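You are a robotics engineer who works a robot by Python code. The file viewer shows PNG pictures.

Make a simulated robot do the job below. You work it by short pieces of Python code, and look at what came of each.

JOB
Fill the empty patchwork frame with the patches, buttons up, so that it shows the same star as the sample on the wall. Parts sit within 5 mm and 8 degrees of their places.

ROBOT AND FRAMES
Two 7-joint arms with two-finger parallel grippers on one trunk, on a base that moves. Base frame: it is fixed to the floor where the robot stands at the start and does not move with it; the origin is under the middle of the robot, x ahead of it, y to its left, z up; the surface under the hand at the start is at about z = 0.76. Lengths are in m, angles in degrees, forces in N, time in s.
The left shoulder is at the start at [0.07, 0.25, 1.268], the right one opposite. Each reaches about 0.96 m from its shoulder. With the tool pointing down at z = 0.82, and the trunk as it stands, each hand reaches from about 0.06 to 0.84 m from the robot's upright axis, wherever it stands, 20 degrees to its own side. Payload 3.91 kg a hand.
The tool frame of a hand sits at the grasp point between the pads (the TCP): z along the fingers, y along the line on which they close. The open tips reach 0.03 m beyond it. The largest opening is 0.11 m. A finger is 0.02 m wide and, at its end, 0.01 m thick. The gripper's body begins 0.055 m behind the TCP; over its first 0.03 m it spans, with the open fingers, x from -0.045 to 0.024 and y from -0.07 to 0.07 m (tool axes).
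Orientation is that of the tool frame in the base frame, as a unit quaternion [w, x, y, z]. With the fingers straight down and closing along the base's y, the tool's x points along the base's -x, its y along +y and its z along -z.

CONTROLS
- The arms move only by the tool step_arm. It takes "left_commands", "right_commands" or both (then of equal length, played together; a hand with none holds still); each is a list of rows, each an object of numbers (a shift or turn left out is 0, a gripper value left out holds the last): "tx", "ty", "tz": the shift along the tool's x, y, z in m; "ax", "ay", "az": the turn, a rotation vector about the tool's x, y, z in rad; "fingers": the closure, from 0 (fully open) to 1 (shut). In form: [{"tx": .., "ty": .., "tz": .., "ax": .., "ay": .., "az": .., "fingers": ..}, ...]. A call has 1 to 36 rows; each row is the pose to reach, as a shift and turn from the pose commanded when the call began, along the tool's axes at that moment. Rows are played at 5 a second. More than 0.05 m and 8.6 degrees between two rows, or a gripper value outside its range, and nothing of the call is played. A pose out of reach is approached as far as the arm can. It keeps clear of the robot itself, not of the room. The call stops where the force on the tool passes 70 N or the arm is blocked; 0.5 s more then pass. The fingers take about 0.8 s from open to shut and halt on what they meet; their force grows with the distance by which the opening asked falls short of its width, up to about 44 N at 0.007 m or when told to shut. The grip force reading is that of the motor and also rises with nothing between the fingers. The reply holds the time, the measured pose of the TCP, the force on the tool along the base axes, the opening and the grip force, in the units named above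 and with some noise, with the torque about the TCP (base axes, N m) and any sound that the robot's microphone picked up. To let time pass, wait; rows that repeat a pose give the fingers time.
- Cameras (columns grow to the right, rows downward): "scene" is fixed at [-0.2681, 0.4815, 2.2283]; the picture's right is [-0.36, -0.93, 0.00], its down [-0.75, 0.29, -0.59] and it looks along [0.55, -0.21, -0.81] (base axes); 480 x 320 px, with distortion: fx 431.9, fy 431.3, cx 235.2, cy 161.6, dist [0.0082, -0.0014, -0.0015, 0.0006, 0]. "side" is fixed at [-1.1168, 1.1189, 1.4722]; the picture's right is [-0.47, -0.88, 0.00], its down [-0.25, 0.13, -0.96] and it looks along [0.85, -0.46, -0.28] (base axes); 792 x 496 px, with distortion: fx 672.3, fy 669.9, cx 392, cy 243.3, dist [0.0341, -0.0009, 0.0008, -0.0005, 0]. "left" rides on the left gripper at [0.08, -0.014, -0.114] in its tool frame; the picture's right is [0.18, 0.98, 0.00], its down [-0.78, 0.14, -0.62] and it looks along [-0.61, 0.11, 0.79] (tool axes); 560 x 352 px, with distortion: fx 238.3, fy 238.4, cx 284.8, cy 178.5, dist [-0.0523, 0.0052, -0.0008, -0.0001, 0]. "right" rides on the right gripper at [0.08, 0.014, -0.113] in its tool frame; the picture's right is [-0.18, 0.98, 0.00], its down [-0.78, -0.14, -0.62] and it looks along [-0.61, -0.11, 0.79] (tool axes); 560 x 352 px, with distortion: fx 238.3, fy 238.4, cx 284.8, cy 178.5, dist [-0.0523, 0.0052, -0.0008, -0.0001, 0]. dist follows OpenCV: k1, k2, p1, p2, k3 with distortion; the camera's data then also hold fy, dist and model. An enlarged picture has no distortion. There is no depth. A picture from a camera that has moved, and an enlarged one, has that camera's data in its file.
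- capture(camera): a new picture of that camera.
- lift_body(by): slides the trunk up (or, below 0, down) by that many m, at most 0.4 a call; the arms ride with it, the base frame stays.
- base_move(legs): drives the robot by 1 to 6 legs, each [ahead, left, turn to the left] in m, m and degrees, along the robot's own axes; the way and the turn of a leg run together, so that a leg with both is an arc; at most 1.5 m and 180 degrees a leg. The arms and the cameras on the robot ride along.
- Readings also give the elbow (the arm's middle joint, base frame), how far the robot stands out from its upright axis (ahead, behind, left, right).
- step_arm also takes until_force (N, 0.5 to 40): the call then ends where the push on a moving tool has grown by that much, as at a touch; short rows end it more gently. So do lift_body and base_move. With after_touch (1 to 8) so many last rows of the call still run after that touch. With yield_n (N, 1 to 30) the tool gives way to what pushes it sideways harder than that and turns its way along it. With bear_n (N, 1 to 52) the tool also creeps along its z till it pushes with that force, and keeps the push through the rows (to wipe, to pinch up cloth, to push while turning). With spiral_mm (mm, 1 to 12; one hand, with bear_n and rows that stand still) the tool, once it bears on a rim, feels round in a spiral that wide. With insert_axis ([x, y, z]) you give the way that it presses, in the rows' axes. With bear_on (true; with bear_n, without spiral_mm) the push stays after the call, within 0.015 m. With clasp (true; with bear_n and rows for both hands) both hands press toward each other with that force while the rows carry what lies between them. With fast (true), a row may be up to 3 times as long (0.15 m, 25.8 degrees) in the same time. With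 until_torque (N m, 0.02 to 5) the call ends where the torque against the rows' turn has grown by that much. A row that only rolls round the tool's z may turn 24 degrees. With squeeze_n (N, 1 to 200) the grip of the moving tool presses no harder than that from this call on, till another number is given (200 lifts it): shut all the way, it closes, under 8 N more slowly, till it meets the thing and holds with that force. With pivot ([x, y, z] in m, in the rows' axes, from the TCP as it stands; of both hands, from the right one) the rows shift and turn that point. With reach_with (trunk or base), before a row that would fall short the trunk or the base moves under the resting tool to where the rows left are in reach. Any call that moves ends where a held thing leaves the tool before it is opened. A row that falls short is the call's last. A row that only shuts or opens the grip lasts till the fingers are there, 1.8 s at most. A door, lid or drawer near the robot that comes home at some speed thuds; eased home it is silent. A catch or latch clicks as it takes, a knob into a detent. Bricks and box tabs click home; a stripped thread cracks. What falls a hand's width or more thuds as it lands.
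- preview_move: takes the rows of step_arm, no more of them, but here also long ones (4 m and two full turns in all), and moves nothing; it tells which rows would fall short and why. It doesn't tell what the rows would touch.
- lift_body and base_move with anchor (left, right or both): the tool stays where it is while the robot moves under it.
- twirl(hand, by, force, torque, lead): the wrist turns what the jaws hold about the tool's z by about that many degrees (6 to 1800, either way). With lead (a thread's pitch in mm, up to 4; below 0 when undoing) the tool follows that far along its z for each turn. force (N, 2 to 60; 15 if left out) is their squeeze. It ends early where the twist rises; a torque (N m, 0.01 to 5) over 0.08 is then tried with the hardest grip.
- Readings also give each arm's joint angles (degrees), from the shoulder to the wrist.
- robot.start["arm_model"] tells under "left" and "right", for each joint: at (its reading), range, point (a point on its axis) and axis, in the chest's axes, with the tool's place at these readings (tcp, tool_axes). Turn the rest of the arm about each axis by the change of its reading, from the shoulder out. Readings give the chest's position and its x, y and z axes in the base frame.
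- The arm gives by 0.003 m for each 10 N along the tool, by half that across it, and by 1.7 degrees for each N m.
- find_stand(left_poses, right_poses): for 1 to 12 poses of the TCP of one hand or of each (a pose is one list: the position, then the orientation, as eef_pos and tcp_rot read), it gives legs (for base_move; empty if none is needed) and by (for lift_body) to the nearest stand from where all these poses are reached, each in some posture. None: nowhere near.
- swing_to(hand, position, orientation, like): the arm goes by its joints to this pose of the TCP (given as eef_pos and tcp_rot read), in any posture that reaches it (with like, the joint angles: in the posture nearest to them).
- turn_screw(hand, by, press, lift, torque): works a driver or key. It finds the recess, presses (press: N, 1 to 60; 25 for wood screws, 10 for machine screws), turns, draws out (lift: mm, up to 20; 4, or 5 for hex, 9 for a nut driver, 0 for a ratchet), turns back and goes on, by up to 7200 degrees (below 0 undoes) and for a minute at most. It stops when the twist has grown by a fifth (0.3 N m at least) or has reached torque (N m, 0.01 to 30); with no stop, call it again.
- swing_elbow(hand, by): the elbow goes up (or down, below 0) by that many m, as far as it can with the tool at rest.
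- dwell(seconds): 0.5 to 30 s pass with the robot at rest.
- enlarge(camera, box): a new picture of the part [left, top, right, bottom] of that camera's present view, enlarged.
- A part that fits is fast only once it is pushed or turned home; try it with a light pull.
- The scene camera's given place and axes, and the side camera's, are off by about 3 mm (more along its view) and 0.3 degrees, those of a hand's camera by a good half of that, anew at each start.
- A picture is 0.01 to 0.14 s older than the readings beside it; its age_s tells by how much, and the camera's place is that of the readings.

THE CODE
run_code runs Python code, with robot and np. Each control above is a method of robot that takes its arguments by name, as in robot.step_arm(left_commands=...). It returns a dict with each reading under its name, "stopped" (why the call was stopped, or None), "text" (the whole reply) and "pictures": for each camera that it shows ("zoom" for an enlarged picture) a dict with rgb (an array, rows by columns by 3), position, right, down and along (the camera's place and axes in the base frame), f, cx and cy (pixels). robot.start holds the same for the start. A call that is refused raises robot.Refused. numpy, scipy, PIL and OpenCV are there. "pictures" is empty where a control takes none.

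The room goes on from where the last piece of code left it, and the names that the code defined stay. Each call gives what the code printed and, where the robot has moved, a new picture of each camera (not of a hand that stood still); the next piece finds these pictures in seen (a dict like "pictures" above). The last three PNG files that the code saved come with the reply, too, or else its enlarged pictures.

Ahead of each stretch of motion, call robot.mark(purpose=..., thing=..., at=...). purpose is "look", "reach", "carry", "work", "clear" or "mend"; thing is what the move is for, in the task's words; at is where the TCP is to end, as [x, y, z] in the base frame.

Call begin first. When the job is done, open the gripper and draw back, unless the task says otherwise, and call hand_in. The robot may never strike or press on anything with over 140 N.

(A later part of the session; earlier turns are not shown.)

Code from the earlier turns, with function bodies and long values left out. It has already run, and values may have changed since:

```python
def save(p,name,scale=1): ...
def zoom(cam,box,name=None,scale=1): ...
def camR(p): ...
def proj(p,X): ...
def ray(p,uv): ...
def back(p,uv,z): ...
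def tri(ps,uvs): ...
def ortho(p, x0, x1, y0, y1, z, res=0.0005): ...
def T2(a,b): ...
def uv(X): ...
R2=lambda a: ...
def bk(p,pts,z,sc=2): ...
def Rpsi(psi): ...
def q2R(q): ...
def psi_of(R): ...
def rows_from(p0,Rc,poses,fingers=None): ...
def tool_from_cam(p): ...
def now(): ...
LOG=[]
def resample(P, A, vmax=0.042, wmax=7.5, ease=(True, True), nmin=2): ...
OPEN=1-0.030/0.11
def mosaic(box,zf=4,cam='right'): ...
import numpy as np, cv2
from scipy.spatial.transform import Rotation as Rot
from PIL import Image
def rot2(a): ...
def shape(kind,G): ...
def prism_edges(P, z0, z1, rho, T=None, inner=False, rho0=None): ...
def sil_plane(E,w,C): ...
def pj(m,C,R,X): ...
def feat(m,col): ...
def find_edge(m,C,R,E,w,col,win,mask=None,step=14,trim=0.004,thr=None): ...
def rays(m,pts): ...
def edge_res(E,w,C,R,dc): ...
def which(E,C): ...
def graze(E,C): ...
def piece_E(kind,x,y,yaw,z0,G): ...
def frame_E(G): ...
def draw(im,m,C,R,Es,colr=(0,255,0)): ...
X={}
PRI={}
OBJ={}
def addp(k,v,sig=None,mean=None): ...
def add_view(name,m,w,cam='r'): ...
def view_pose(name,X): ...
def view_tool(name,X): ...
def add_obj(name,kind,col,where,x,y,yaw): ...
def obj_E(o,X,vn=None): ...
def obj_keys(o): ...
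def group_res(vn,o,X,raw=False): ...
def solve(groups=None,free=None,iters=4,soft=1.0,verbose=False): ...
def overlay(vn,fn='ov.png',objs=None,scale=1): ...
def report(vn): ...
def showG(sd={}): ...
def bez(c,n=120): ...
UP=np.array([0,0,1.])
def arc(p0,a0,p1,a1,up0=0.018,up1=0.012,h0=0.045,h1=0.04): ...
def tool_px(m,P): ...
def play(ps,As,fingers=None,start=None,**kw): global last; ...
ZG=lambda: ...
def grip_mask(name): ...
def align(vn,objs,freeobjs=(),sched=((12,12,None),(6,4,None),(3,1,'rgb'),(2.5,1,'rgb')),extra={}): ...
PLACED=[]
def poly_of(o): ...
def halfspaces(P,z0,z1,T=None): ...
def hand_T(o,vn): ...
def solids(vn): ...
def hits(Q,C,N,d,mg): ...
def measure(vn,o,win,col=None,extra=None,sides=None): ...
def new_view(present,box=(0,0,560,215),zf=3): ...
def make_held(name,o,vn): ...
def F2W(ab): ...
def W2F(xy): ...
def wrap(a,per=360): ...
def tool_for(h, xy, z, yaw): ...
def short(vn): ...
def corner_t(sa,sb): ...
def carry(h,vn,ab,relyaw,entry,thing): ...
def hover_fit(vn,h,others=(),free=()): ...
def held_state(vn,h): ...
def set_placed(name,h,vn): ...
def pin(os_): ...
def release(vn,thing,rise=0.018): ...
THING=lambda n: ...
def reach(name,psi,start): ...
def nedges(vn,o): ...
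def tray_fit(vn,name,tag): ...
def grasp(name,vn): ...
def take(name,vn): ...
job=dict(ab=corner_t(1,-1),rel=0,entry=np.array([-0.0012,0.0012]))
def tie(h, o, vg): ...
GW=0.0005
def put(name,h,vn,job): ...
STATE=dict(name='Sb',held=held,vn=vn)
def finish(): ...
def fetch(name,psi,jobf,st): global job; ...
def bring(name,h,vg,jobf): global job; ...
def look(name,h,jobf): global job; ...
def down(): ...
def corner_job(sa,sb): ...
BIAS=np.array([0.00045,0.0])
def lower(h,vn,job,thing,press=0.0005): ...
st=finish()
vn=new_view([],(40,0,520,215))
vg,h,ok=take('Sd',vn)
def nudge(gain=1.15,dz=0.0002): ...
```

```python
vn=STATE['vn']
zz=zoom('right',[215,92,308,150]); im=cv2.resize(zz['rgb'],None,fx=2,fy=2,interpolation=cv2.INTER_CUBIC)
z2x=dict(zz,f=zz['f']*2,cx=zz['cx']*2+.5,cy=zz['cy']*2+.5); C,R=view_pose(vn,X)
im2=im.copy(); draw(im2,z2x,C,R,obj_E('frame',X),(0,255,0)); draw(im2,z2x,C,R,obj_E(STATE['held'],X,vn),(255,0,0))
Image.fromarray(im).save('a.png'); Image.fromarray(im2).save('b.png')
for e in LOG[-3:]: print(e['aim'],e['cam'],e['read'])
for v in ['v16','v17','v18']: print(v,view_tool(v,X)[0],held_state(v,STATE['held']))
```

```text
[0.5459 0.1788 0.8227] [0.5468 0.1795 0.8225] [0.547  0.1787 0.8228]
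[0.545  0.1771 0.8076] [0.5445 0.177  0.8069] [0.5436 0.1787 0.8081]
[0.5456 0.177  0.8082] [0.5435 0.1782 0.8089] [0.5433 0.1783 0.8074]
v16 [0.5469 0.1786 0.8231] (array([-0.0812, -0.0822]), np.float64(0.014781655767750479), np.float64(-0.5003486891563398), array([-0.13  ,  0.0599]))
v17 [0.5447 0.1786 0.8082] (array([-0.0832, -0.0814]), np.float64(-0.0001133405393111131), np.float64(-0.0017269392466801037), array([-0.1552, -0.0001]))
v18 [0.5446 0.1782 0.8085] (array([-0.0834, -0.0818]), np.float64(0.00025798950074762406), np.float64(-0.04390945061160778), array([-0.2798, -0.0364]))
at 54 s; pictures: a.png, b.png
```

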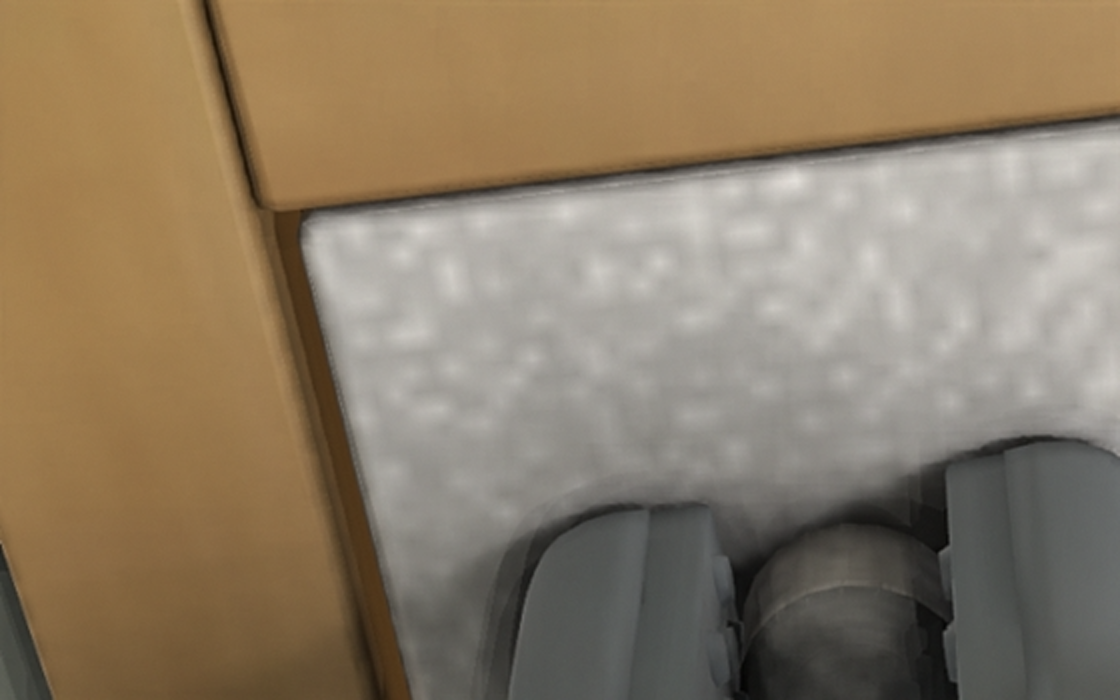

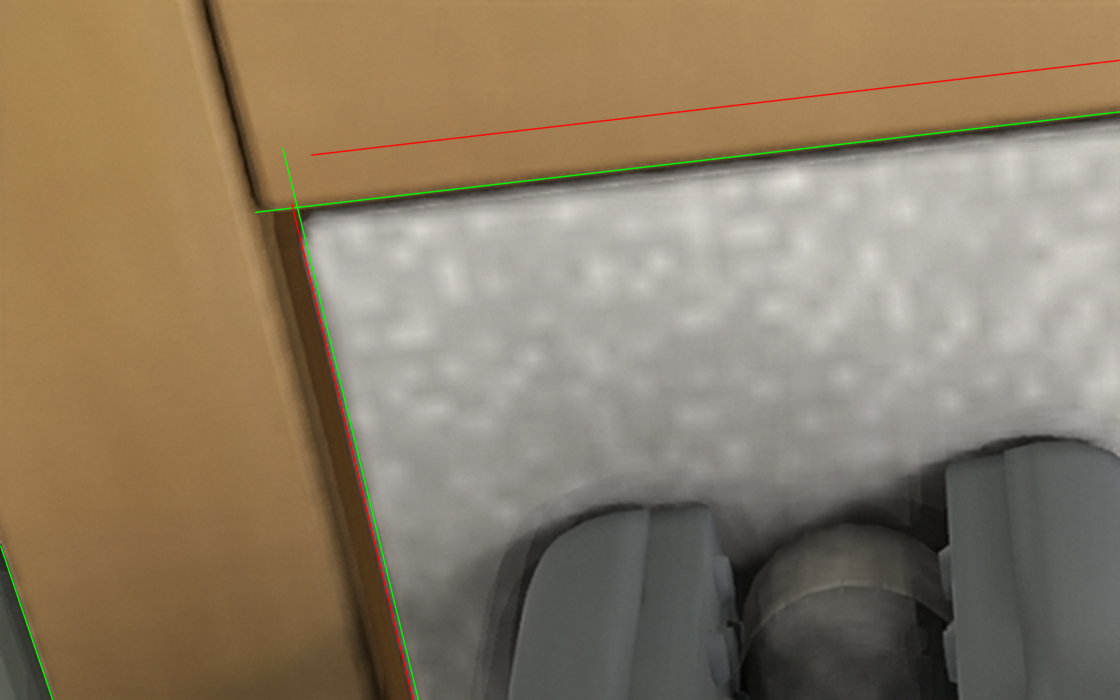

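```python
def FP(o): return W2F(poly_of(o))
def corner_obj(k,s):
    t=rot2(90*k)@np.array([0.083,s*0.083]); return min([o for o in PLACED if OBJ[o]['kind']=='S'],key=lambda o:np.linalg.norm(W2F([X[o,0],X[o,1]])-t))
def big_job(k):
    def f():
        Rk=rot2(90*k); h=X['sB']/2**.5
        lat=[np.sort(s*(FP(corner_obj(k,s))@Rk)[:,1])[:2].mean()*s for s in (1,-1)]
        return dict(ab=Rk@[X['Fin']-GW-h/3,np.mean(lat)],rel=wrap(180+90*k),entry=Rk@[-0.0018,0],slack=(lat[0]-lat[1]-2*h))
    return f
BIAS=np.array([0.0003,0.0])
st=finish()
for o in PLACED:
    for i in range(3): PRI[o,i]=(X[o,i],0.003 if i<2 else 3)
sd=solve(verbose=True,iters=3); showG(sd); pin(PLACED)
print({o:np.round(W2F([X[o,0],X[o,1]])*1000,2).tolist()+[round(float(X[o,2]-X['fyaw']),2)] for o in PLACED})
print([big_job(k)() for k in range(4)])
fetch('WC',21,big_job(2),st)
```

```text
t 55.2 rows 3 stop: None | cam-aim [ 0.2 -3.8 -2.5] read-aim [ 0.5 -3.2 -1.4] rot [ 0.01  0.21 -0.04]
   F [0.0, 0.3, 0.4] w 0.03 gf 0.0 elbow [ 0.543 -0.393] 1.1378 J [27.7, 70.3, -59.0, 114.8, 60.2, -71.9, 85.7]
rms 0.23 n 3742
ztab=761.23(0.42) ztray=768.17(0.29) th=9.59(0.18) zfl=767.93(0.30) zrim=777.69(0.34) Fin=110.64(0.11) Fout=130.04(0.13) rho=1.75(0.17) rhoF=0.95(0.29) sS=54.18(0.06) sT=53.28(0.11) sB=76.25(0.13) fx=591.91(0.31) fy=285.83(0.33) fyaw=21.74(0.05)
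mount [ 0.17 -0.3  -0.53  0.07  0.09  0.09] [0.26 0.23 0.27 0.04 0.04 0.04]
{'pSa': [83.4, 82.99, 0.11], 'pSb': [83.37, -83.23, -0.12], 'pSc': [-82.52, 83.41, 0.18], 'pSd': [-83.25, -81.85, -0.05]}
[{'ab': array([ 0.0922, -0.0001]), 'rel': -180.0, 'entry': array([-0.0018,  0.    ]), 'slack': np.float64(0.004208510717161995)}, {'ab': array([0.0004, 0.0922]), 'rel': -90.0, 'entry': array([-0.    , -0.0018]), 'slack': np.float64(0.003906390085581246)}, {'ab': array([-0.0922,  0.0008]), 'rel': 0.0, 'entry': array([ 0.0018, -0.    ]), 'slack': np.float64(0.0032478750742122586)}, {'ab': array([ 0.0001, -0.0922]), 'rel': 90.0, 'entry': array([0.    , 0.0018]), 'slack': np.float64(0.004612430282054991)}]
t 58.7 rows 12 stop: None | cam-aim [-0.8 -1.2 -4.6] read-aim [ 0.3  0.2 -5.1] rot [-0.01  0.34  0.19]
   F [-0.1, -0.3, -0.1] w 0.03 gf 0.1 elbow [ 0.553 -0.391] 1.1569 J [33.9, 71.7, -53.0, 69.1, 81.6, -68.5, 39.5]
   v19 edges 16 off: [('P4', 1, 'b', 10, -0.12)] | view [ 0.33  0.44  0.18 -0.02 -0.03  0.01]
   WCh edges [11, 29, 10] moved mm [-0.74  1.85  0.15]
t 61.1 rows 5 stop: None | cam-aim [ 0.1 -0.7  0. ] read-aim [ 0.1 -0.6 -1.1] rot [-0.02  0.31 -0.07]
   F [0.7, -0.3, 0.6] w 0.012 gf 16.7 elbow [ 0.553 -0.381] 1.1487 J [33.5, 69.9, -53.1, 67.1, 80.9, -67.5, 38.9]
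   v20 edges 11 off: [] | view [ 0.05  0.73  0.27 -0.01 -0.07  0.05]
   WCg edges [11, 31, 10] moved mm [-0.18  0.06 -0.06]
in hand mm [ -0.23   0.7  -41.77] yaw 0.8 tilt [-0.06 -0.23]
psi 21.2 -> 20.9
t 64.6 rows 13 stop: None | cam-aim [-1.5 -1.9 -0.5] read-aim [-0.7 -0.3  0.4] rot [ 0.1  -0.09  0.21]
   F [0.4, 1.0, -0.4] w 0.012 gf 16.3 elbow [ 0.554 -0.322] 1.0875 J [34.3, 57.9, -60.0, 109.3, 57.9, -80.6, 92.4]
   v21 edges 15 off: [] | view [ 0.36  0.89  0.57  0.02 -0.05 -0.08]
   above: off mm [ 0.61 -0.33] z 14.71 yaw 0.04 slip [-0.15 -0.02 -0.09  0.11 -0.09  0.21] held edges [11, 31, 10] frame [3, 38, 3, 17, 44, 14] shifted {'pSd': [0.14, -0.66, -0.05]}
at 65 s; pictures: scene, right, side, ov.png
```

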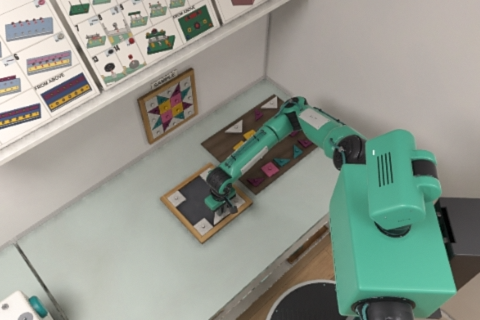

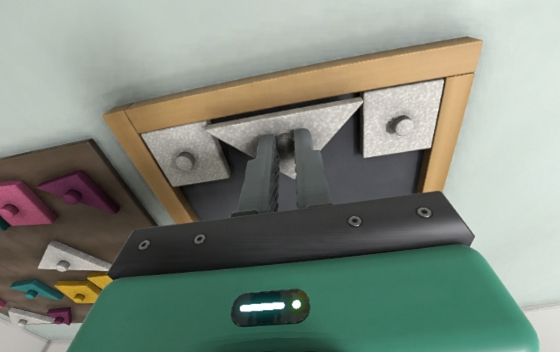

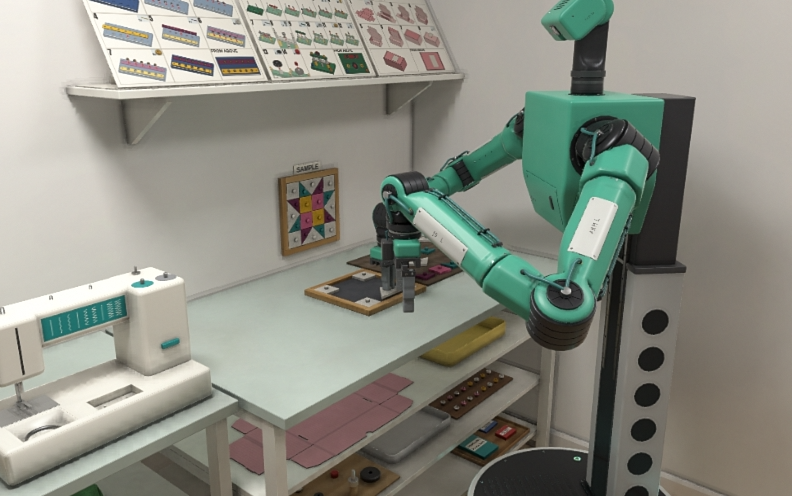

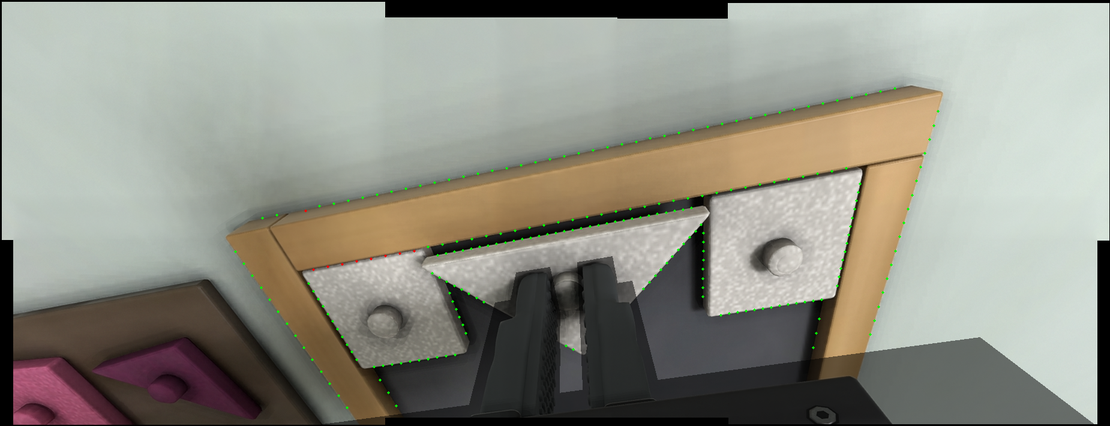

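```python
ZG=lambda: X['ztray']+0.0406
def release(vn,thing,rise=0.019):
    p0,Rc=view_tool(vn,X)
    robot.mark(purpose='clear',thing=thing,at=[float(x) for x in p0+rise*UP])
    r=play([p0,p0+0.007*UP,p0+rise*UP],[Rc]*3,[OPEN]*3,start=(p0,Rc)); p,R=now()
    return (p+np.array(r['right_eef_pos']))/2+0.001*UP,R
OPEN=1-0.028/0.11
print(job); down()
```

```text
{'ab': array([-0.0922,  0.0005]), 'rel': 0.0, 'entry': array([ 0.0018, -0.    ]), 'slack': np.float64(0.003989710797846269)}
t 66.0 rows 6 stop: None | cam-aim [1.5 0.4 1. ] read-aim [1.1 2.  0.7] rot [-0.1  -0.21  0.08]
   F [0.0, 0.5, 1.9] w 0.012 gf 16.2 elbow [ 0.55  -0.321] 1.0798 J [33.4, 57.1, -60.4, 107.7, 56.9, -79.3, 91.9]
   v22 edges 14 off: [] | view [-0.45 -0.12 -0.39 -0.01  0.03 -0.02]
   placed err mm [ 0.86 -0.27] z 0.08 yaw 0.13 tilt [-0.1   0.16] slip [ 0.02 -0.03  0.06  0.01 -0.03  0.09]
seated
at 66 s; pictures: scene, right, side, ov.png
```

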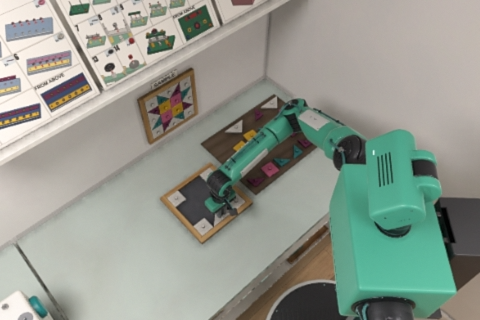

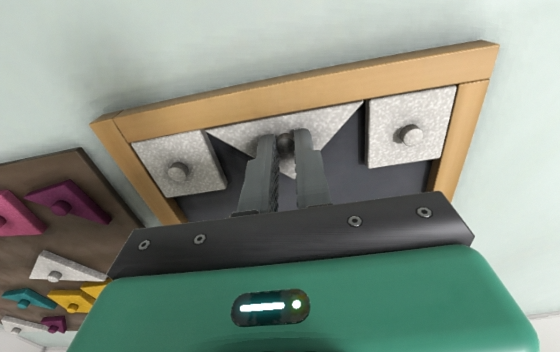

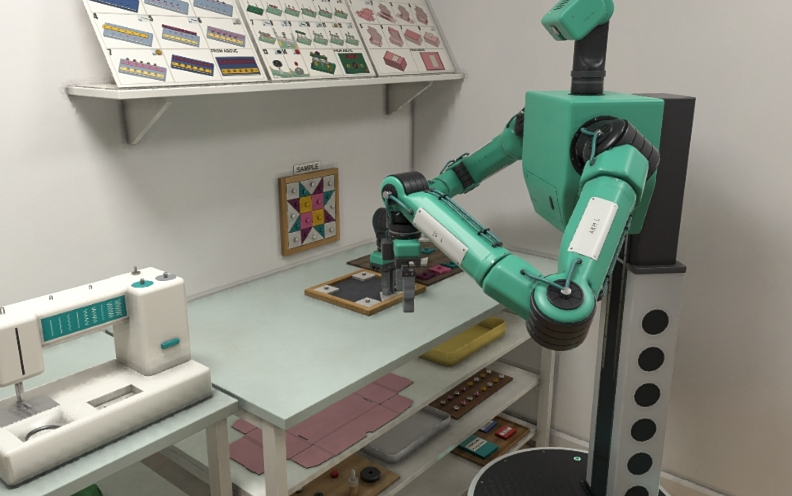

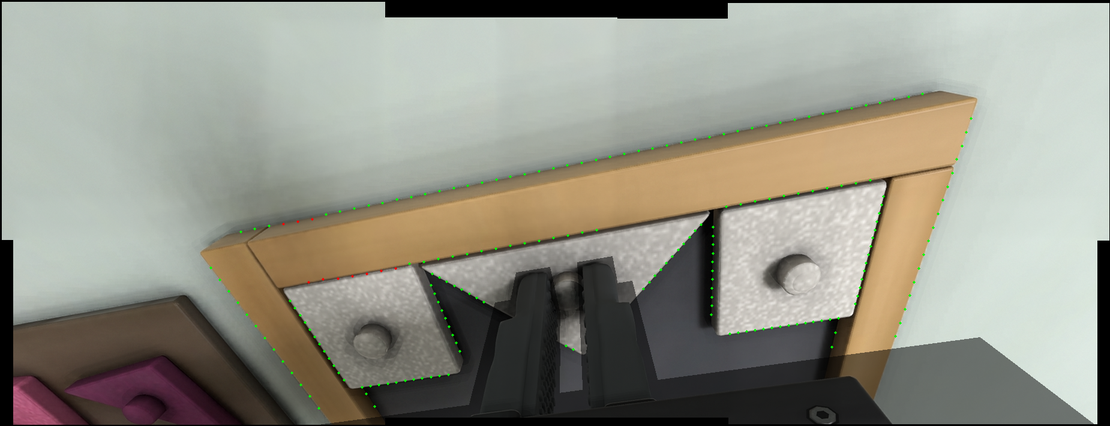

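```python
BIAS=np.array([0.0006,0.0]); GW=0.0004
st=finish(); fetch('WB',32,big_job(3),st); print(job); down()
```

```text
t 67.3 rows 3 stop: None | cam-aim [ 1.9 -1.1 -0.7] read-aim [ 0.1  0.1 -0.5] rot [-0.07 -0.01 -0.45]
   F [0.3, 0.3, -0.3] w 0.0281 gf 0.0 elbow [ 0.554 -0.321] 1.0878 J [34.2, 58.0, -59.4, 109.5, 58.1, -81.1, 92.8]
t 70.6 rows 12 stop: None | cam-aim [ 2.3  2.8 -2.7] read-aim [ 2.7  3.3 -3.9] rot [0.15 0.28 0.18]
   F [-0.1, -0.5, 0.9] w 0.0281 gf 0.0 elbow [ 0.513 -0.466] 1.2767 J [17.5, 93.6, -61.8, 98.5, 86.9, -45.6, 42.2]
   v23 edges 19 off: [('T1', 2, 'b', 8, 0.22), ('P1', 2, 'b', 16, -0.18), ('T3', 2, 'b', 3, 0.15)] | view [-0.26  0.05 -0.21  0.04 -0.   -0.06]
   WBh edges [19, 13, 13] moved mm [-0.05 -0.03  0.05]
t 72.9 rows 5 stop: None | cam-aim [-1.2  0.1 -1.1] read-aim [-1.8  1.   0.7] rot [-0.14  0.2  -0.04]
   F [-0.5, 0.9, -0.1] w 0.012 gf 17.1 elbow [ 0.519 -0.462] 1.2664 J [16.6, 91.9, -62.4, 97.5, 85.0, -44.4, 43.3]
   v24 edges 14 off: [('T1', 2, 'b', 5, -0.1)] | view [ 0.06 -0.25  1.12  0.04 -0.02  0.  ]
   WBg edges [20, 10, 18] moved mm [-0.13  0.53 -0.2 ]
in hand mm [  1.27   0.6  -40.66] yaw 159.41 tilt [-0.   -0.21]
psi 32.1 -> -47.7
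t 76.3 rows 15 stop: None | cam-aim [-1.1  0.1 -0.7] read-aim [-1.1 -0.4  0. ] rot [ 0.2  -0.2   0.02]
   F [0.2, 0.7, 0.2] w 0.012 gf 16.6 elbow [ 0.551 -0.384] 1.1384 J [30.5, 69.3, -56.2, 102.6, 66.1, -71.5, 146.0]
   v25 edges 17 off: [] | view [-0.18  0.99  0.22 -0.01 -0.02 -0.02]
   above: off mm [-0.41  3.33] z 14.11 yaw -0.07 slip [-0.11  0.04 -0.07  0.03 -0.01 -0.04] held edges [20, 10, 18] frame [18, 28, 21, 17] shifted {'pSd': [-0.46, -0.02, 0.06], 'pWC': [-0.15, -0.37, -0.22]}
{'ab': array([-0.0001, -0.0923]), 'rel': 90.0, 'entry': array([0.    , 0.0018]), 'slack': np.float64(0.005137144016522641)}
t 78.0 rows 6 stop: None | cam-aim [ 0.8 -0.4  0.4] read-aim [ 1.  -0.4  1. ] rot [-0.34 -0.12  0.07]
   F [-1.8, 1.5, 0.2] w 0.012 gf 16.4 elbow [ 0.545 -0.381] 1.1334 J [29.6, 68.7, -56.5, 101.2, 65.7, -70.5, 145.2]
   v26 edges 17 off: [] | view [-1.22  0.31  0.73  0.03 -0.06 -0.05]
   placed err mm [-0.89 -0.14] z 0.58 yaw -0.03 tilt [-0.15  0.26] slip [-0.02 -0.   -0.05 -0.05  0.    0.06]
seated
at 78 s; pictures: scene, right, side, ov.png
```

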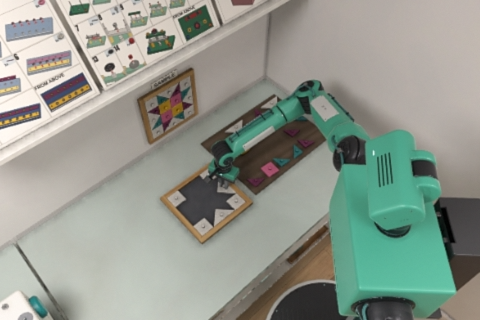

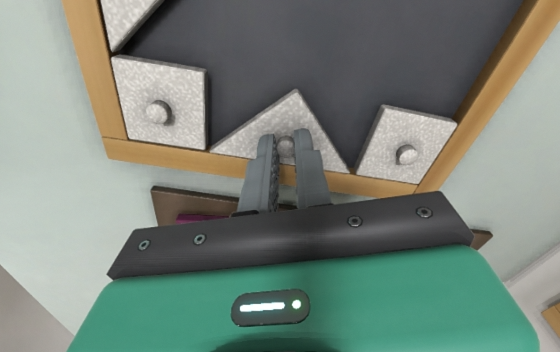

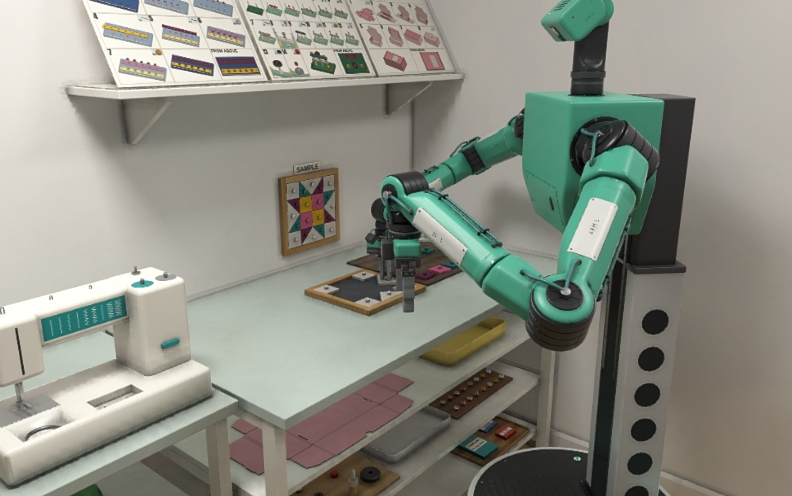

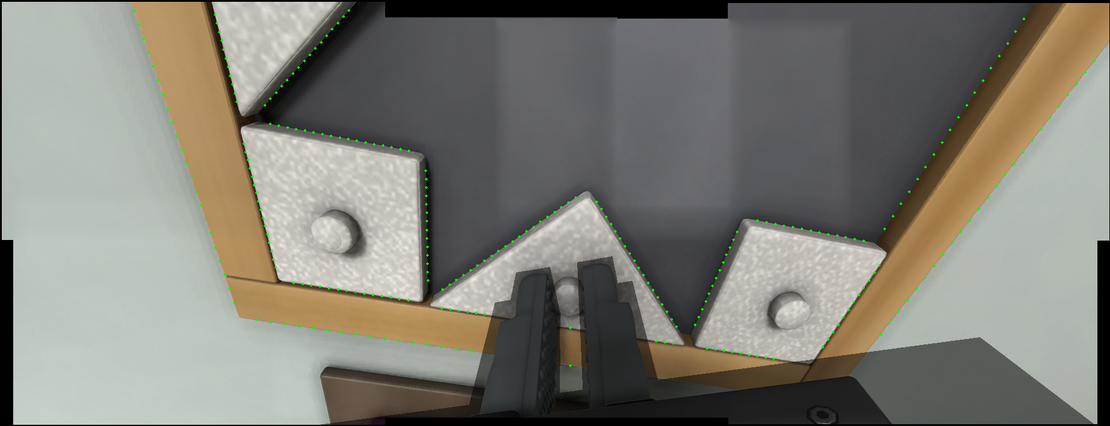

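```python
def lower(h,vn,job,thing,press=0.0006):
    p0,Rc=view_tool(vn,X); ps=[];Rs=[]; fw=rot2(psi_of(Rc)-X['fyaw'])@[0.0004,0]
    for i in range(6): PRI[h,i]=(X[h,i],(0.0002,0.0003,0.5,0.00015,np.radians(0.3),np.radians(0.3))[i])
    for z,e,b in [(0.0120,1,0.3),(0.0085,1,0.6),(0.005,0.7,0.8),(0.002,0.2,1),(0.0008,0,1),(-press,0,1)]:
        p,R=tool_for(h,F2W(job['ab']+e*job['entry']-b*fw),X['zfl']+z,X['fyaw']+job['rel']); ps.append(p);Rs.append(R)
    robot.mark(purpose='carry',thing=thing,at=[float(x) for x in ps[-1]])
    return play(ps,Rs,None,start=(p0,Rc),until_force=6)
st=finish(); fetch('WA',18,big_job(0),st); print(job); down()
```

```text
t 79.4 rows 3 stop: None | cam-aim [ 0.4 -1.8 -0.4] read-aim [-0.1 -2.2  0.1] rot [-0.05  0.04 -0.1 ]
   F [-0.1, 0.7, 0.1] w 0.028 gf 0.0 elbow [ 0.549 -0.384] 1.1461 J [30.5, 69.9, -55.6, 103.1, 66.8, -72.3, 145.7]
t 82.3 rows 13 stop: None | cam-aim [-0.   0.8 -4.7] read-aim [ 0.9  0.6 -4.6] rot [0.48 0.16 0.29]
   F [-1.3, -0.7, -0.1] w 0.028 gf 0.1 elbow [ 0.541 -0.416] 1.186 J [28.4, 77.7, -53.8, 62.0, 92.3, -62.8, 28.5]
   v27 edges 13 off: [] | view [ 0.88  0.28  0.31 -0.03 -0.04  0.03]
   WAh edges [16, 10, 19] moved mm [-0.05 -0.26  0.  ]
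t 84.6 rows 5 stop: None | cam-aim [0.3 0.3 1.3] read-aim [ 0.7 -0.   0.3] rot [-0.33  0.14  0.04]
   F [-0.3, 0.6, 1.5] w 0.0118 gf 16.8 elbow [ 0.542 -0.41 ] 1.1729 J [28.2, 75.8, -54.0, 59.9, 91.2, -62.5, 28.1]
   v28 edges 11 off: [] | view [ 0.44  0.44 -0.65  0.01  0.02 -0.06]
   WAg edges [18, 10, 20] moved mm [-0.16  0.33 -0.01]
in hand mm [ -0.8    0.73 -41.21] yaw -176.48 tilt [ 0.26 -0.25]
psi 18.3 -> 18.2
t 87.6 rows 13 stop: None | cam-aim [-1.4  1.2  1. ] read-aim [-2.1  1.   1.2] rot [-0.   -0.06  0.15]
   F [0.1, 0.0, -0.4] w 0.0117 gf 16.7 elbow [ 0.573 -0.278] 1.0989 J [44.2, 53.9, -57.7, 78.9, 66.4, -78.5, 68.8]
   v29 edges 18 off: [] | view [-0.   -0.64 -0.21 -0.    0.   -0.09]
   above: off mm [-2.84  1.18] z 15.3 yaw 0.1 slip [-0.12 -0.08  0.04 -0.03 -0.15  0.02] held edges [18, 10, 20] frame [5, 26, 18, 32] shifted {}
{'ab': array([ 0.0923, -0.0004]), 'rel': -180.0, 'entry': array([-0.0018,  0.    ]), 'slack': np.float64(0.004319550902112251)}
t 89.8 rows 6 stop: None | cam-aim [ 1.3 -0.4  1.3] read-aim [ 2.2 -1.1 -0.1] rot [ 0.31 -0.09  0.23]
   F [-2.4, 1.0, 2.2] w 0.0117 gf 16.6 elbow [ 0.572 -0.278] 1.0914 J [43.4, 53.0, -57.8, 76.8, 66.1, -77.0, 67.5]
   v30 edges 18 off: [] | view [-0.73  0.12 -0.43 -0.06 -0.04 -0.08]
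   placed err mm [ 0.16 -0.62] z 0.4 yaw 0.12 tilt [-0.12 -0.16] slip [ 0.01 -0.01 -0.03 -0.04 -0.07  0.04]
seated
at 90 s; pictures: scene, right, side, ov.png
```

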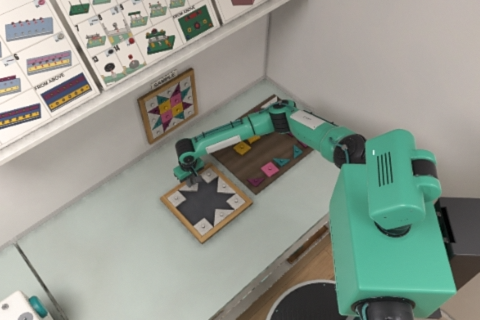

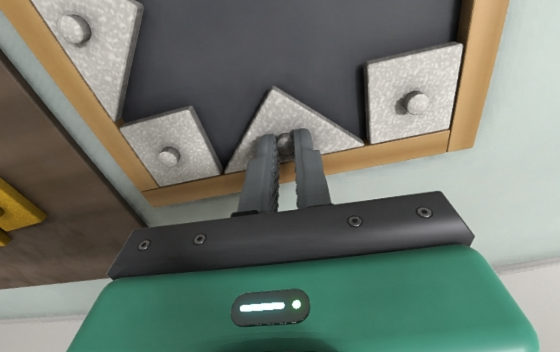

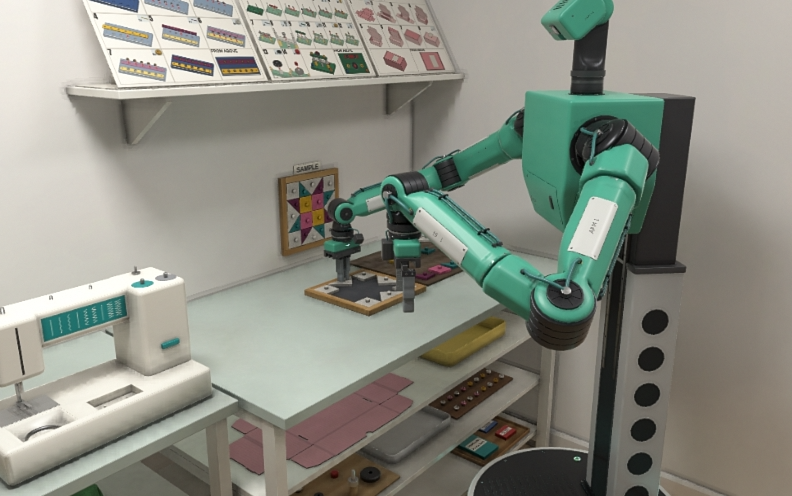

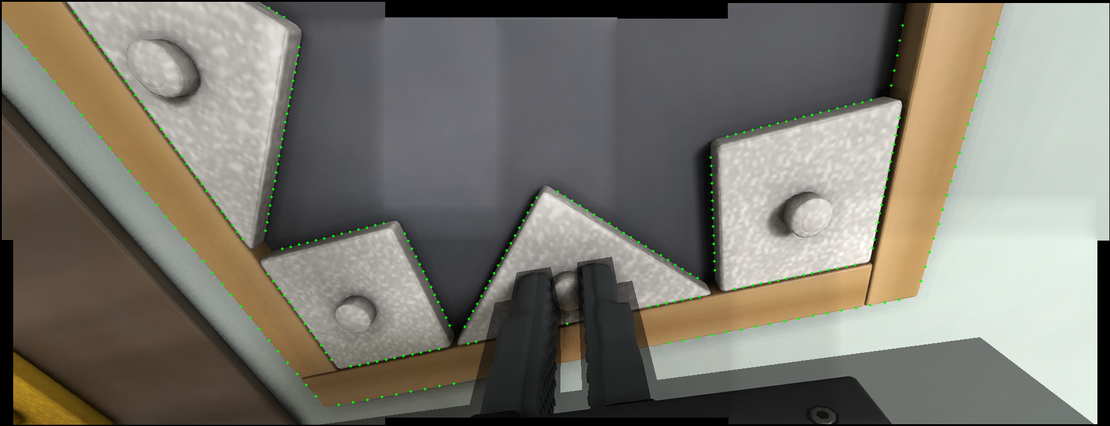

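```python
st=finish(); fetch('WD',4,big_job(1),st); print(job); down()
```

```text
t 91.5 rows 3 stop: None | cam-aim [ 0.8 -1.3 -1.2] read-aim [ 0.6 -2.3 -0.8] rot [-0.06  0.14 -0.01]
   F [-0.2, -0.1, 0.1] w 0.0278 gf 0.1 elbow [ 0.571 -0.281] 1.0977 J [44.1, 54.2, -57.1, 78.8, 66.6, -78.8, 68.1]
t 96.2 rows 18 stop: None | cam-aim [-1.8  0.4  0.1] read-aim [-2.4  0.5 -0.4] rot [-0.11 -0.14 -0.32]
   F [0.7, -0.1, 0.7] w 0.0278 gf 0.0 elbow [ 0.525 -0.442] 1.1975 J [15.1, 81.6, -55.2, 37.7, 118.7, -59.8, 8.5]
   v31 edges 9 off: [] | view [-0.06 -0.04  0.46  0.01  0.03 -0.04]
   WDh edges [8, 13, 19] moved mm [-0.11  0.38  0.03]
t 98.6 rows 5 stop: None | cam-aim [ 0.2 -0.4  1.2] read-aim [-0.3 -1.6  2.1] rot [ 0.33  0.03 -0.07]
   F [-0.2, 1.2, 0.9] w 0.0119 gf 17.2 elbow [ 0.531 -0.429] 1.1777 J [19.7, 77.9, -59.8, 32.0, 119.8, -60.0, 5.5]
   v32 edges 8 off: [] | view [-0.56  0.29 -0.19 -0.03  0.06  0.03]
   WDg edges [10, 21] moved mm [ 0.21  0.17 -0.21]
in hand mm [  0.74   0.65 -41.57] yaw -161.5 tilt [-0.3  -0.07]
psi 3.6 -> 93.2
t 103.7 rows 21 stop: None | cam-aim [-1.1 -0.3 -4. ] read-aim [-2.1 -0.2 -3.2] rot [-0.13 -0.26 -0.1 ]
   F [-0.3, -0.8, 0.4] w 0.0117 gf 15.9 elbow [ 0.569 -0.227] 1.069 J [45.6, 45.3, -61.3, 85.8, 60.4, -82.7, 8.7]
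   v33 edges 17 off: [] | view [ 0.34 -0.54 -0.09 -0.06 -0.07  0.04]
   above: off mm [-0.48 -2.69] z 10.3 yaw -0.05 slip [-0.04  0.05  0.01 -0.   -0.   -0.01] held edges [10, 21] frame [32, 20, 13] shifted {}
{'ab': array([0.0003, 0.0923]), 'rel': -90.0, 'entry': array([-0.    , -0.0018]), 'slack': np.float64(0.004074479644627871)}
t 105.2 rows 6 stop: None | cam-aim [-1.8 -0.   0.8] read-aim [0.3 0.3 0.3] rot [0.18 0.17 0.02]
   F [-1.2, -1.1, 3.5] w 0.0117 gf 15.5 elbow [ 0.566 -0.224] 1.0661 J [45.0, 44.6, -61.2, 84.2, 60.6, -81.4, 7.6]
   v34 edges 16 off: [] | view [ 1.69 -0.27 -0.06 -0.03 -0.07 -0.04]
   placed err mm [-0.16 -0.6 ] z 0.27 yaw -0.05 tilt [ 0.12 -0.12] slip [ 0.05  0.   -0.03  0.02  0.02  0.02]
seated
at 105 s; pictures: scene, right, side, ov.png
```

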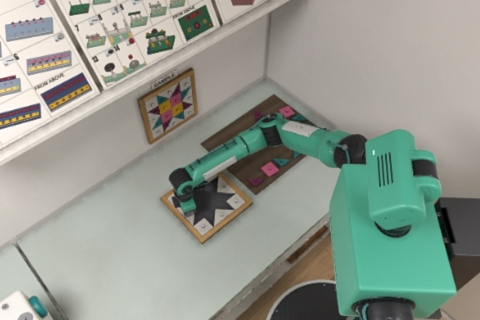

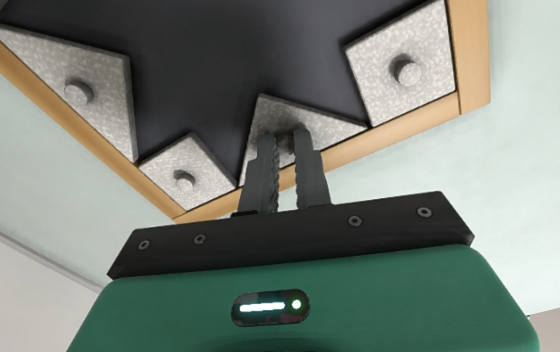

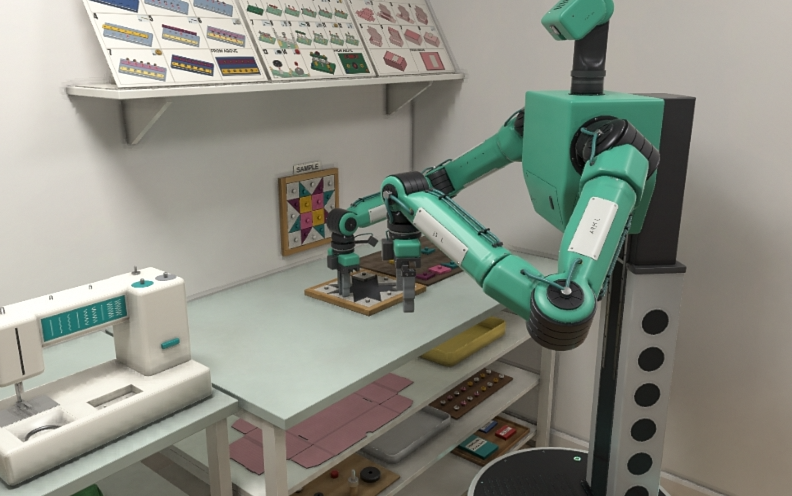

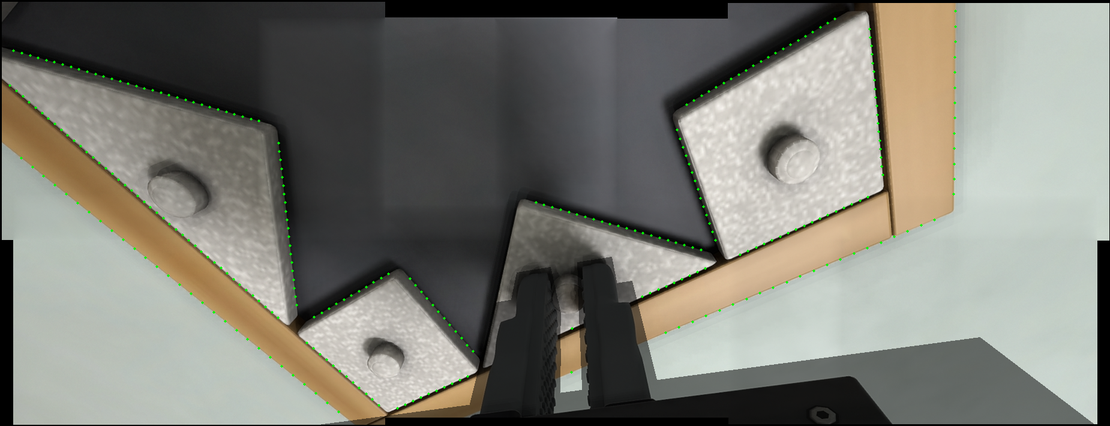

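```python
HOV=0.016
def big_obj(k):
    t=rot2(90*k)@np.array([0.092,0]); return min([o for o in PLACED if OBJ[o]['kind']=='B'],key=lambda o:np.linalg.norm(W2F([X[o,0],X[o,1]])-t))
def facing(P,n):
    e=np.roll(P,-1,0)-P; N=np.c_[e[:,1],-e[:,0]]/np.linalg.norm(e,axis=1,keepdims=True); i=np.argmax(N@n); return N[i],N[i]@P[i]
def small_job(k,s,gap=0.0006):
    def f():
        Rk=rot2(90*k); rel=wrap((135 if s>0 else 225)+90*k); Pm=shape('T',X)@rot2(rel).T
        n1,d1=facing(FP(corner_obj(k,s)),Rk@[0,-s]); n2,d2=facing(FP(big_obj(k)),Rk@[-1,s])
        ab=np.linalg.solve(np.array([n1,n2]),[d1+gap-(Pm@n1).min(),d2+gap-(Pm@n2).min()])
        bis=-Rk@np.array([np.cos(np.pi/8),s*np.sin(np.pi/8)])
        over=((Pm+ab)@Rk)[:,0].max()-(X['Fin']-0.0001)
        if over>0: ab=ab+bis*over/np.cos(np.pi/8)
        nom=Rk@np.array([4/3,s*2/3])*0.055
        return dict(ab=ab,rel=rel,entry=0.004*bis,vs_nominal=np.round((ab-nom)*1000,2),over=round(float(over*1000),2))
    return f
st=finish()
print({o:np.round(W2F([X[o,0],X[o,1]])*1000,2).tolist()+[round(float(wrap(X[o,2]-X['fyaw'])),2)] for o in PLACED})
for k in range(4):
    for s in (1,-1): j=small_job(k,s)(); print(k,s,j['ab'],j['rel'],j['vs_nominal'],j['over'])
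fetch('T1',20,small_job(0,1),st); print(job)
```

```text
t 106.8 rows 3 stop: None | cam-aim [-0.7 -1.  -1.1] read-aim [-2.1  1.  -1.9] rot [-0.03 -0.01  0.06]
   F [-0.1, 0.0, -0.2] w 0.0277 gf 0.1 elbow [ 0.569 -0.228] 1.0708 J [45.8, 45.4, -60.5, 86.1, 61.3, -83.4, 8.3]
{'pSa': [83.35, 82.84, 0.04], 'pSb': [83.44, -83.51, 0.05], 'pSc': [-82.81, 83.5, -0.04], 'pSd': [-83.69, -82.48, 0.0], 'pWC': [-91.63, -0.16, -0.09], 'pWB': [-0.96, -92.64, 90.01], 'pWA': [92.61, -1.28, -179.94], 'pWD': [0.16, 91.66, -90.05]}
0 1 [0.075  0.0367] 135.0 [1.68 0.04] 1.61
0 -1 [ 0.0748 -0.038 ] -135.0 [ 1.45 -1.37] -0.24
1 1 [-0.0373  0.0746] -135.0 [-0.67  1.25] -0.44
1 -1 [0.0379 0.0748] -45.0 [1.22 1.43] -0.25
2 1 [-0.0739 -0.037 ] -45.0 [-0.57 -0.36] -1.12
2 -1 [-0.075  0.038] 45.0 [-1.68  1.31] 0.14
3 1 [ 0.0371 -0.075 ] 45.0 [ 0.47 -1.68] 1.98
3 -1 [-0.0381 -0.075 ] 135.0 [-1.43 -1.68] 0.35
t 111.1 rows 17 stop: None | cam-aim [ 2.8 -0.7  1.3] read-aim [2.4 0.3 0.7] rot [-0.28  0.16  0.09]
   F [0.3, 0.1, -0.5] w 0.0277 gf 0.1 elbow [ 0.512 -0.465] 1.2939 J [12.9, 96.0, -63.9, 80.4, 110.0, -42.1, 24.4]
   v35 edges 20 off: [('P1', 0, 't', 7, -0.27), ('P4', 2, 'b', 5, 0.41), ('K2', 1, 'b', 9, -0.28), ('K2', 3, 't', 10, 0.19)] | view [-0.03  0.33  0.07  0.08  0.01 -0.04]
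   T1h edges [12, 14] moved mm [-0.11  0.06  0.04]
t 113.8 rows 5 stop: None | cam-aim [-2.1  1.3 -0.2] read-aim [-1.   2.4 -0.9] rot [-0.08  0.01  0.15]
   F [-0.4, 0.3, 1.2] w 0.0118 gf 16.9 elbow [ 0.514 -0.465] 1.2771 J [12.2, 93.6, -64.2, 79.1, 108.6, -40.4, 25.2]
   v36 edges 11 off: [] | view [ 1.09 -0.29 -0.31  0.12 -0.1  -0.19]
   T1g edges [14, 4] moved mm [-0.32  1.22 -0.13]
in hand mm [  0.46   0.65 -40.25] yaw 142.83 tilt [-0.01  0.09]
psi 20.0 -> 13.9
t 117.3 rows 16 stop: None | cam-aim [-1.2  1.2  0.6] read-aim [-1.8  1.   0.2] rot [-0.09  0.08  0.29]
   F [-0.7, 0.3, -0.4] w 0.0118 gf 17.1 elbow [ 0.572 -0.258] 1.0801 J [43.6, 49.6, -55.3, 79.4, 63.1, -81.4, 75.8]
   v37 edges 20 off: [] | view [-0.38 -0.53 -0.17  0.03  0.02 -0.05]
   above: off mm [-5.21 -0.35] z 16.39 yaw 0.33 slip [-0.11 -0.05  0.09 -0.   -0.01  0.03] held edges [14, 5] frame [10, 21, 27] shifted {'pWD': [0.43, -0.06, 0.11]}
{'ab': array([0.075 , 0.0366]), 'rel': 135.0, 'entry': array([-0.0037, -0.0015]), 'vs_nominal': array([ 1.68, -0.02]), 'over': 1.42}
at 117 s; pictures: scene, right, side, ov.png
```

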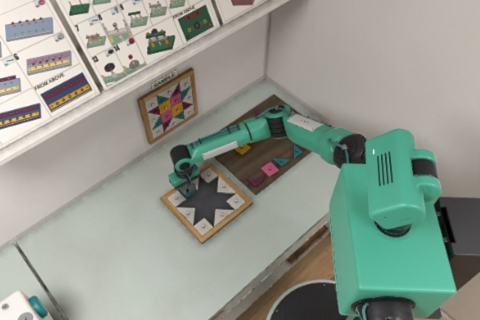

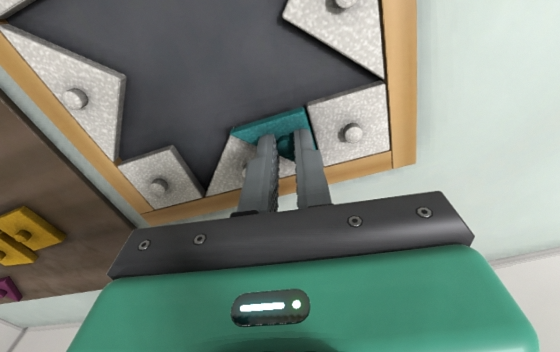

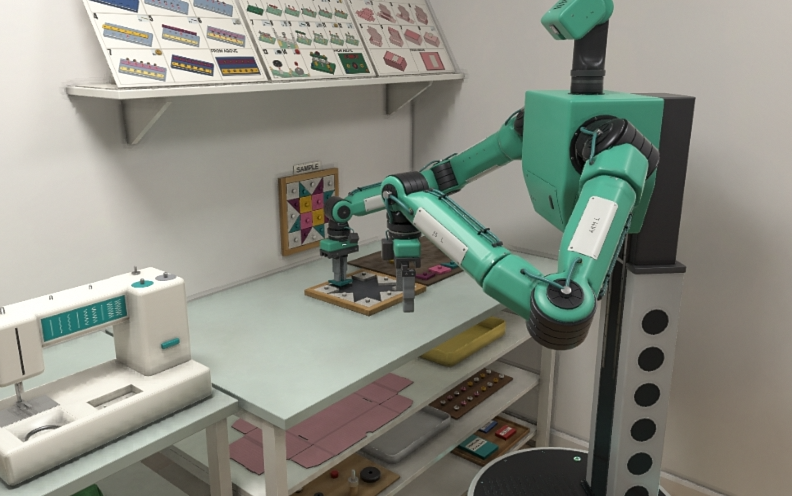

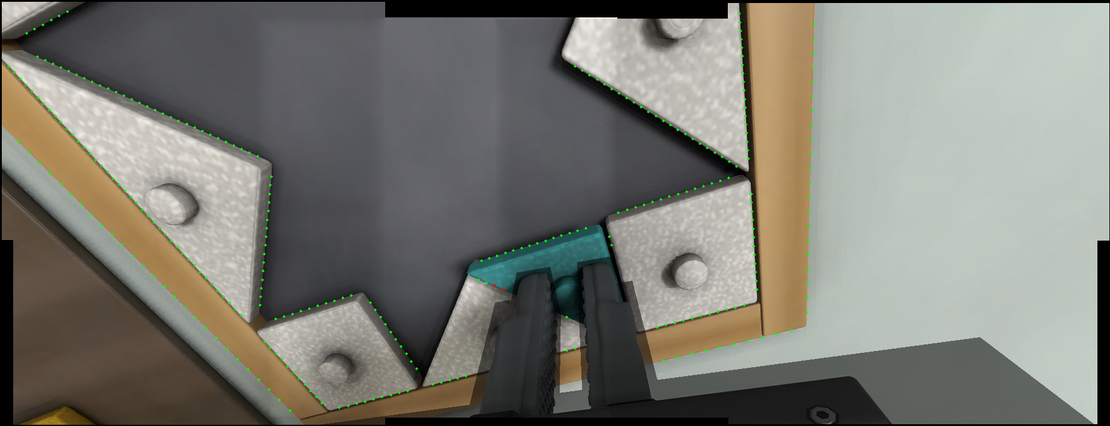

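```python
def small_job(k,s,gap=0.0006):
    def f():
        Rk=rot2(90*k); rel=wrap((135 if s>0 else 225)+90*k); Pm=shape('T',X)@rot2(rel).T
        n1,d1=facing(FP(corner_obj(k,s)),Rk@[0,-s]); n2,d2=facing(FP(big_obj(k)),Rk@[-1,s])
        ab=np.linalg.solve(np.array([n1,n2]),[d1+gap-(Pm@n1).min(),d2+gap-(Pm@n2).min()])
        bis=-Rk@np.array([np.cos(np.pi/8),s*np.sin(np.pi/8)])
        over=((Pm+ab)@Rk)[:,0].max()-(X['Fin']-0.0004)
        if over>0: ab=ab+bis*over/np.cos(np.pi/8)
        nom=Rk@np.array([4/3,s*2/3])*0.055
        return dict(ab=ab,rel=rel,entry=0.004*bis,vs_nominal=np.round((ab-nom)*1000,2))
    return f
job=small_job(0,1)(); down()
```

```text
t 118.8 rows 6 stop: None | cam-aim [-0.1  0.4  0.7] read-aim [ 0.8  0.5 -0.5] rot [ 0.   -0.29 -0.2 ]
   F [0.1, -2.5, 1.9] w 0.0118 gf 17.4 elbow [ 0.568 -0.252] 1.0718 J [43.0, 48.4, -55.7, 77.0, 61.8, -79.8, 75.4]
   v38 edges 19 off: [] | view [ 0.   -0.4   0.04 -0.   -0.03  0.02]
   placed err mm [-0.25  0.06] z 0.26 yaw -0.45 tilt [-0.43 -0.09] slip [-0.06  0.09 -0.27 -0.02  0.06 -0.13]
seated
at 119 s; pictures: scene, right, side, ov.png
```

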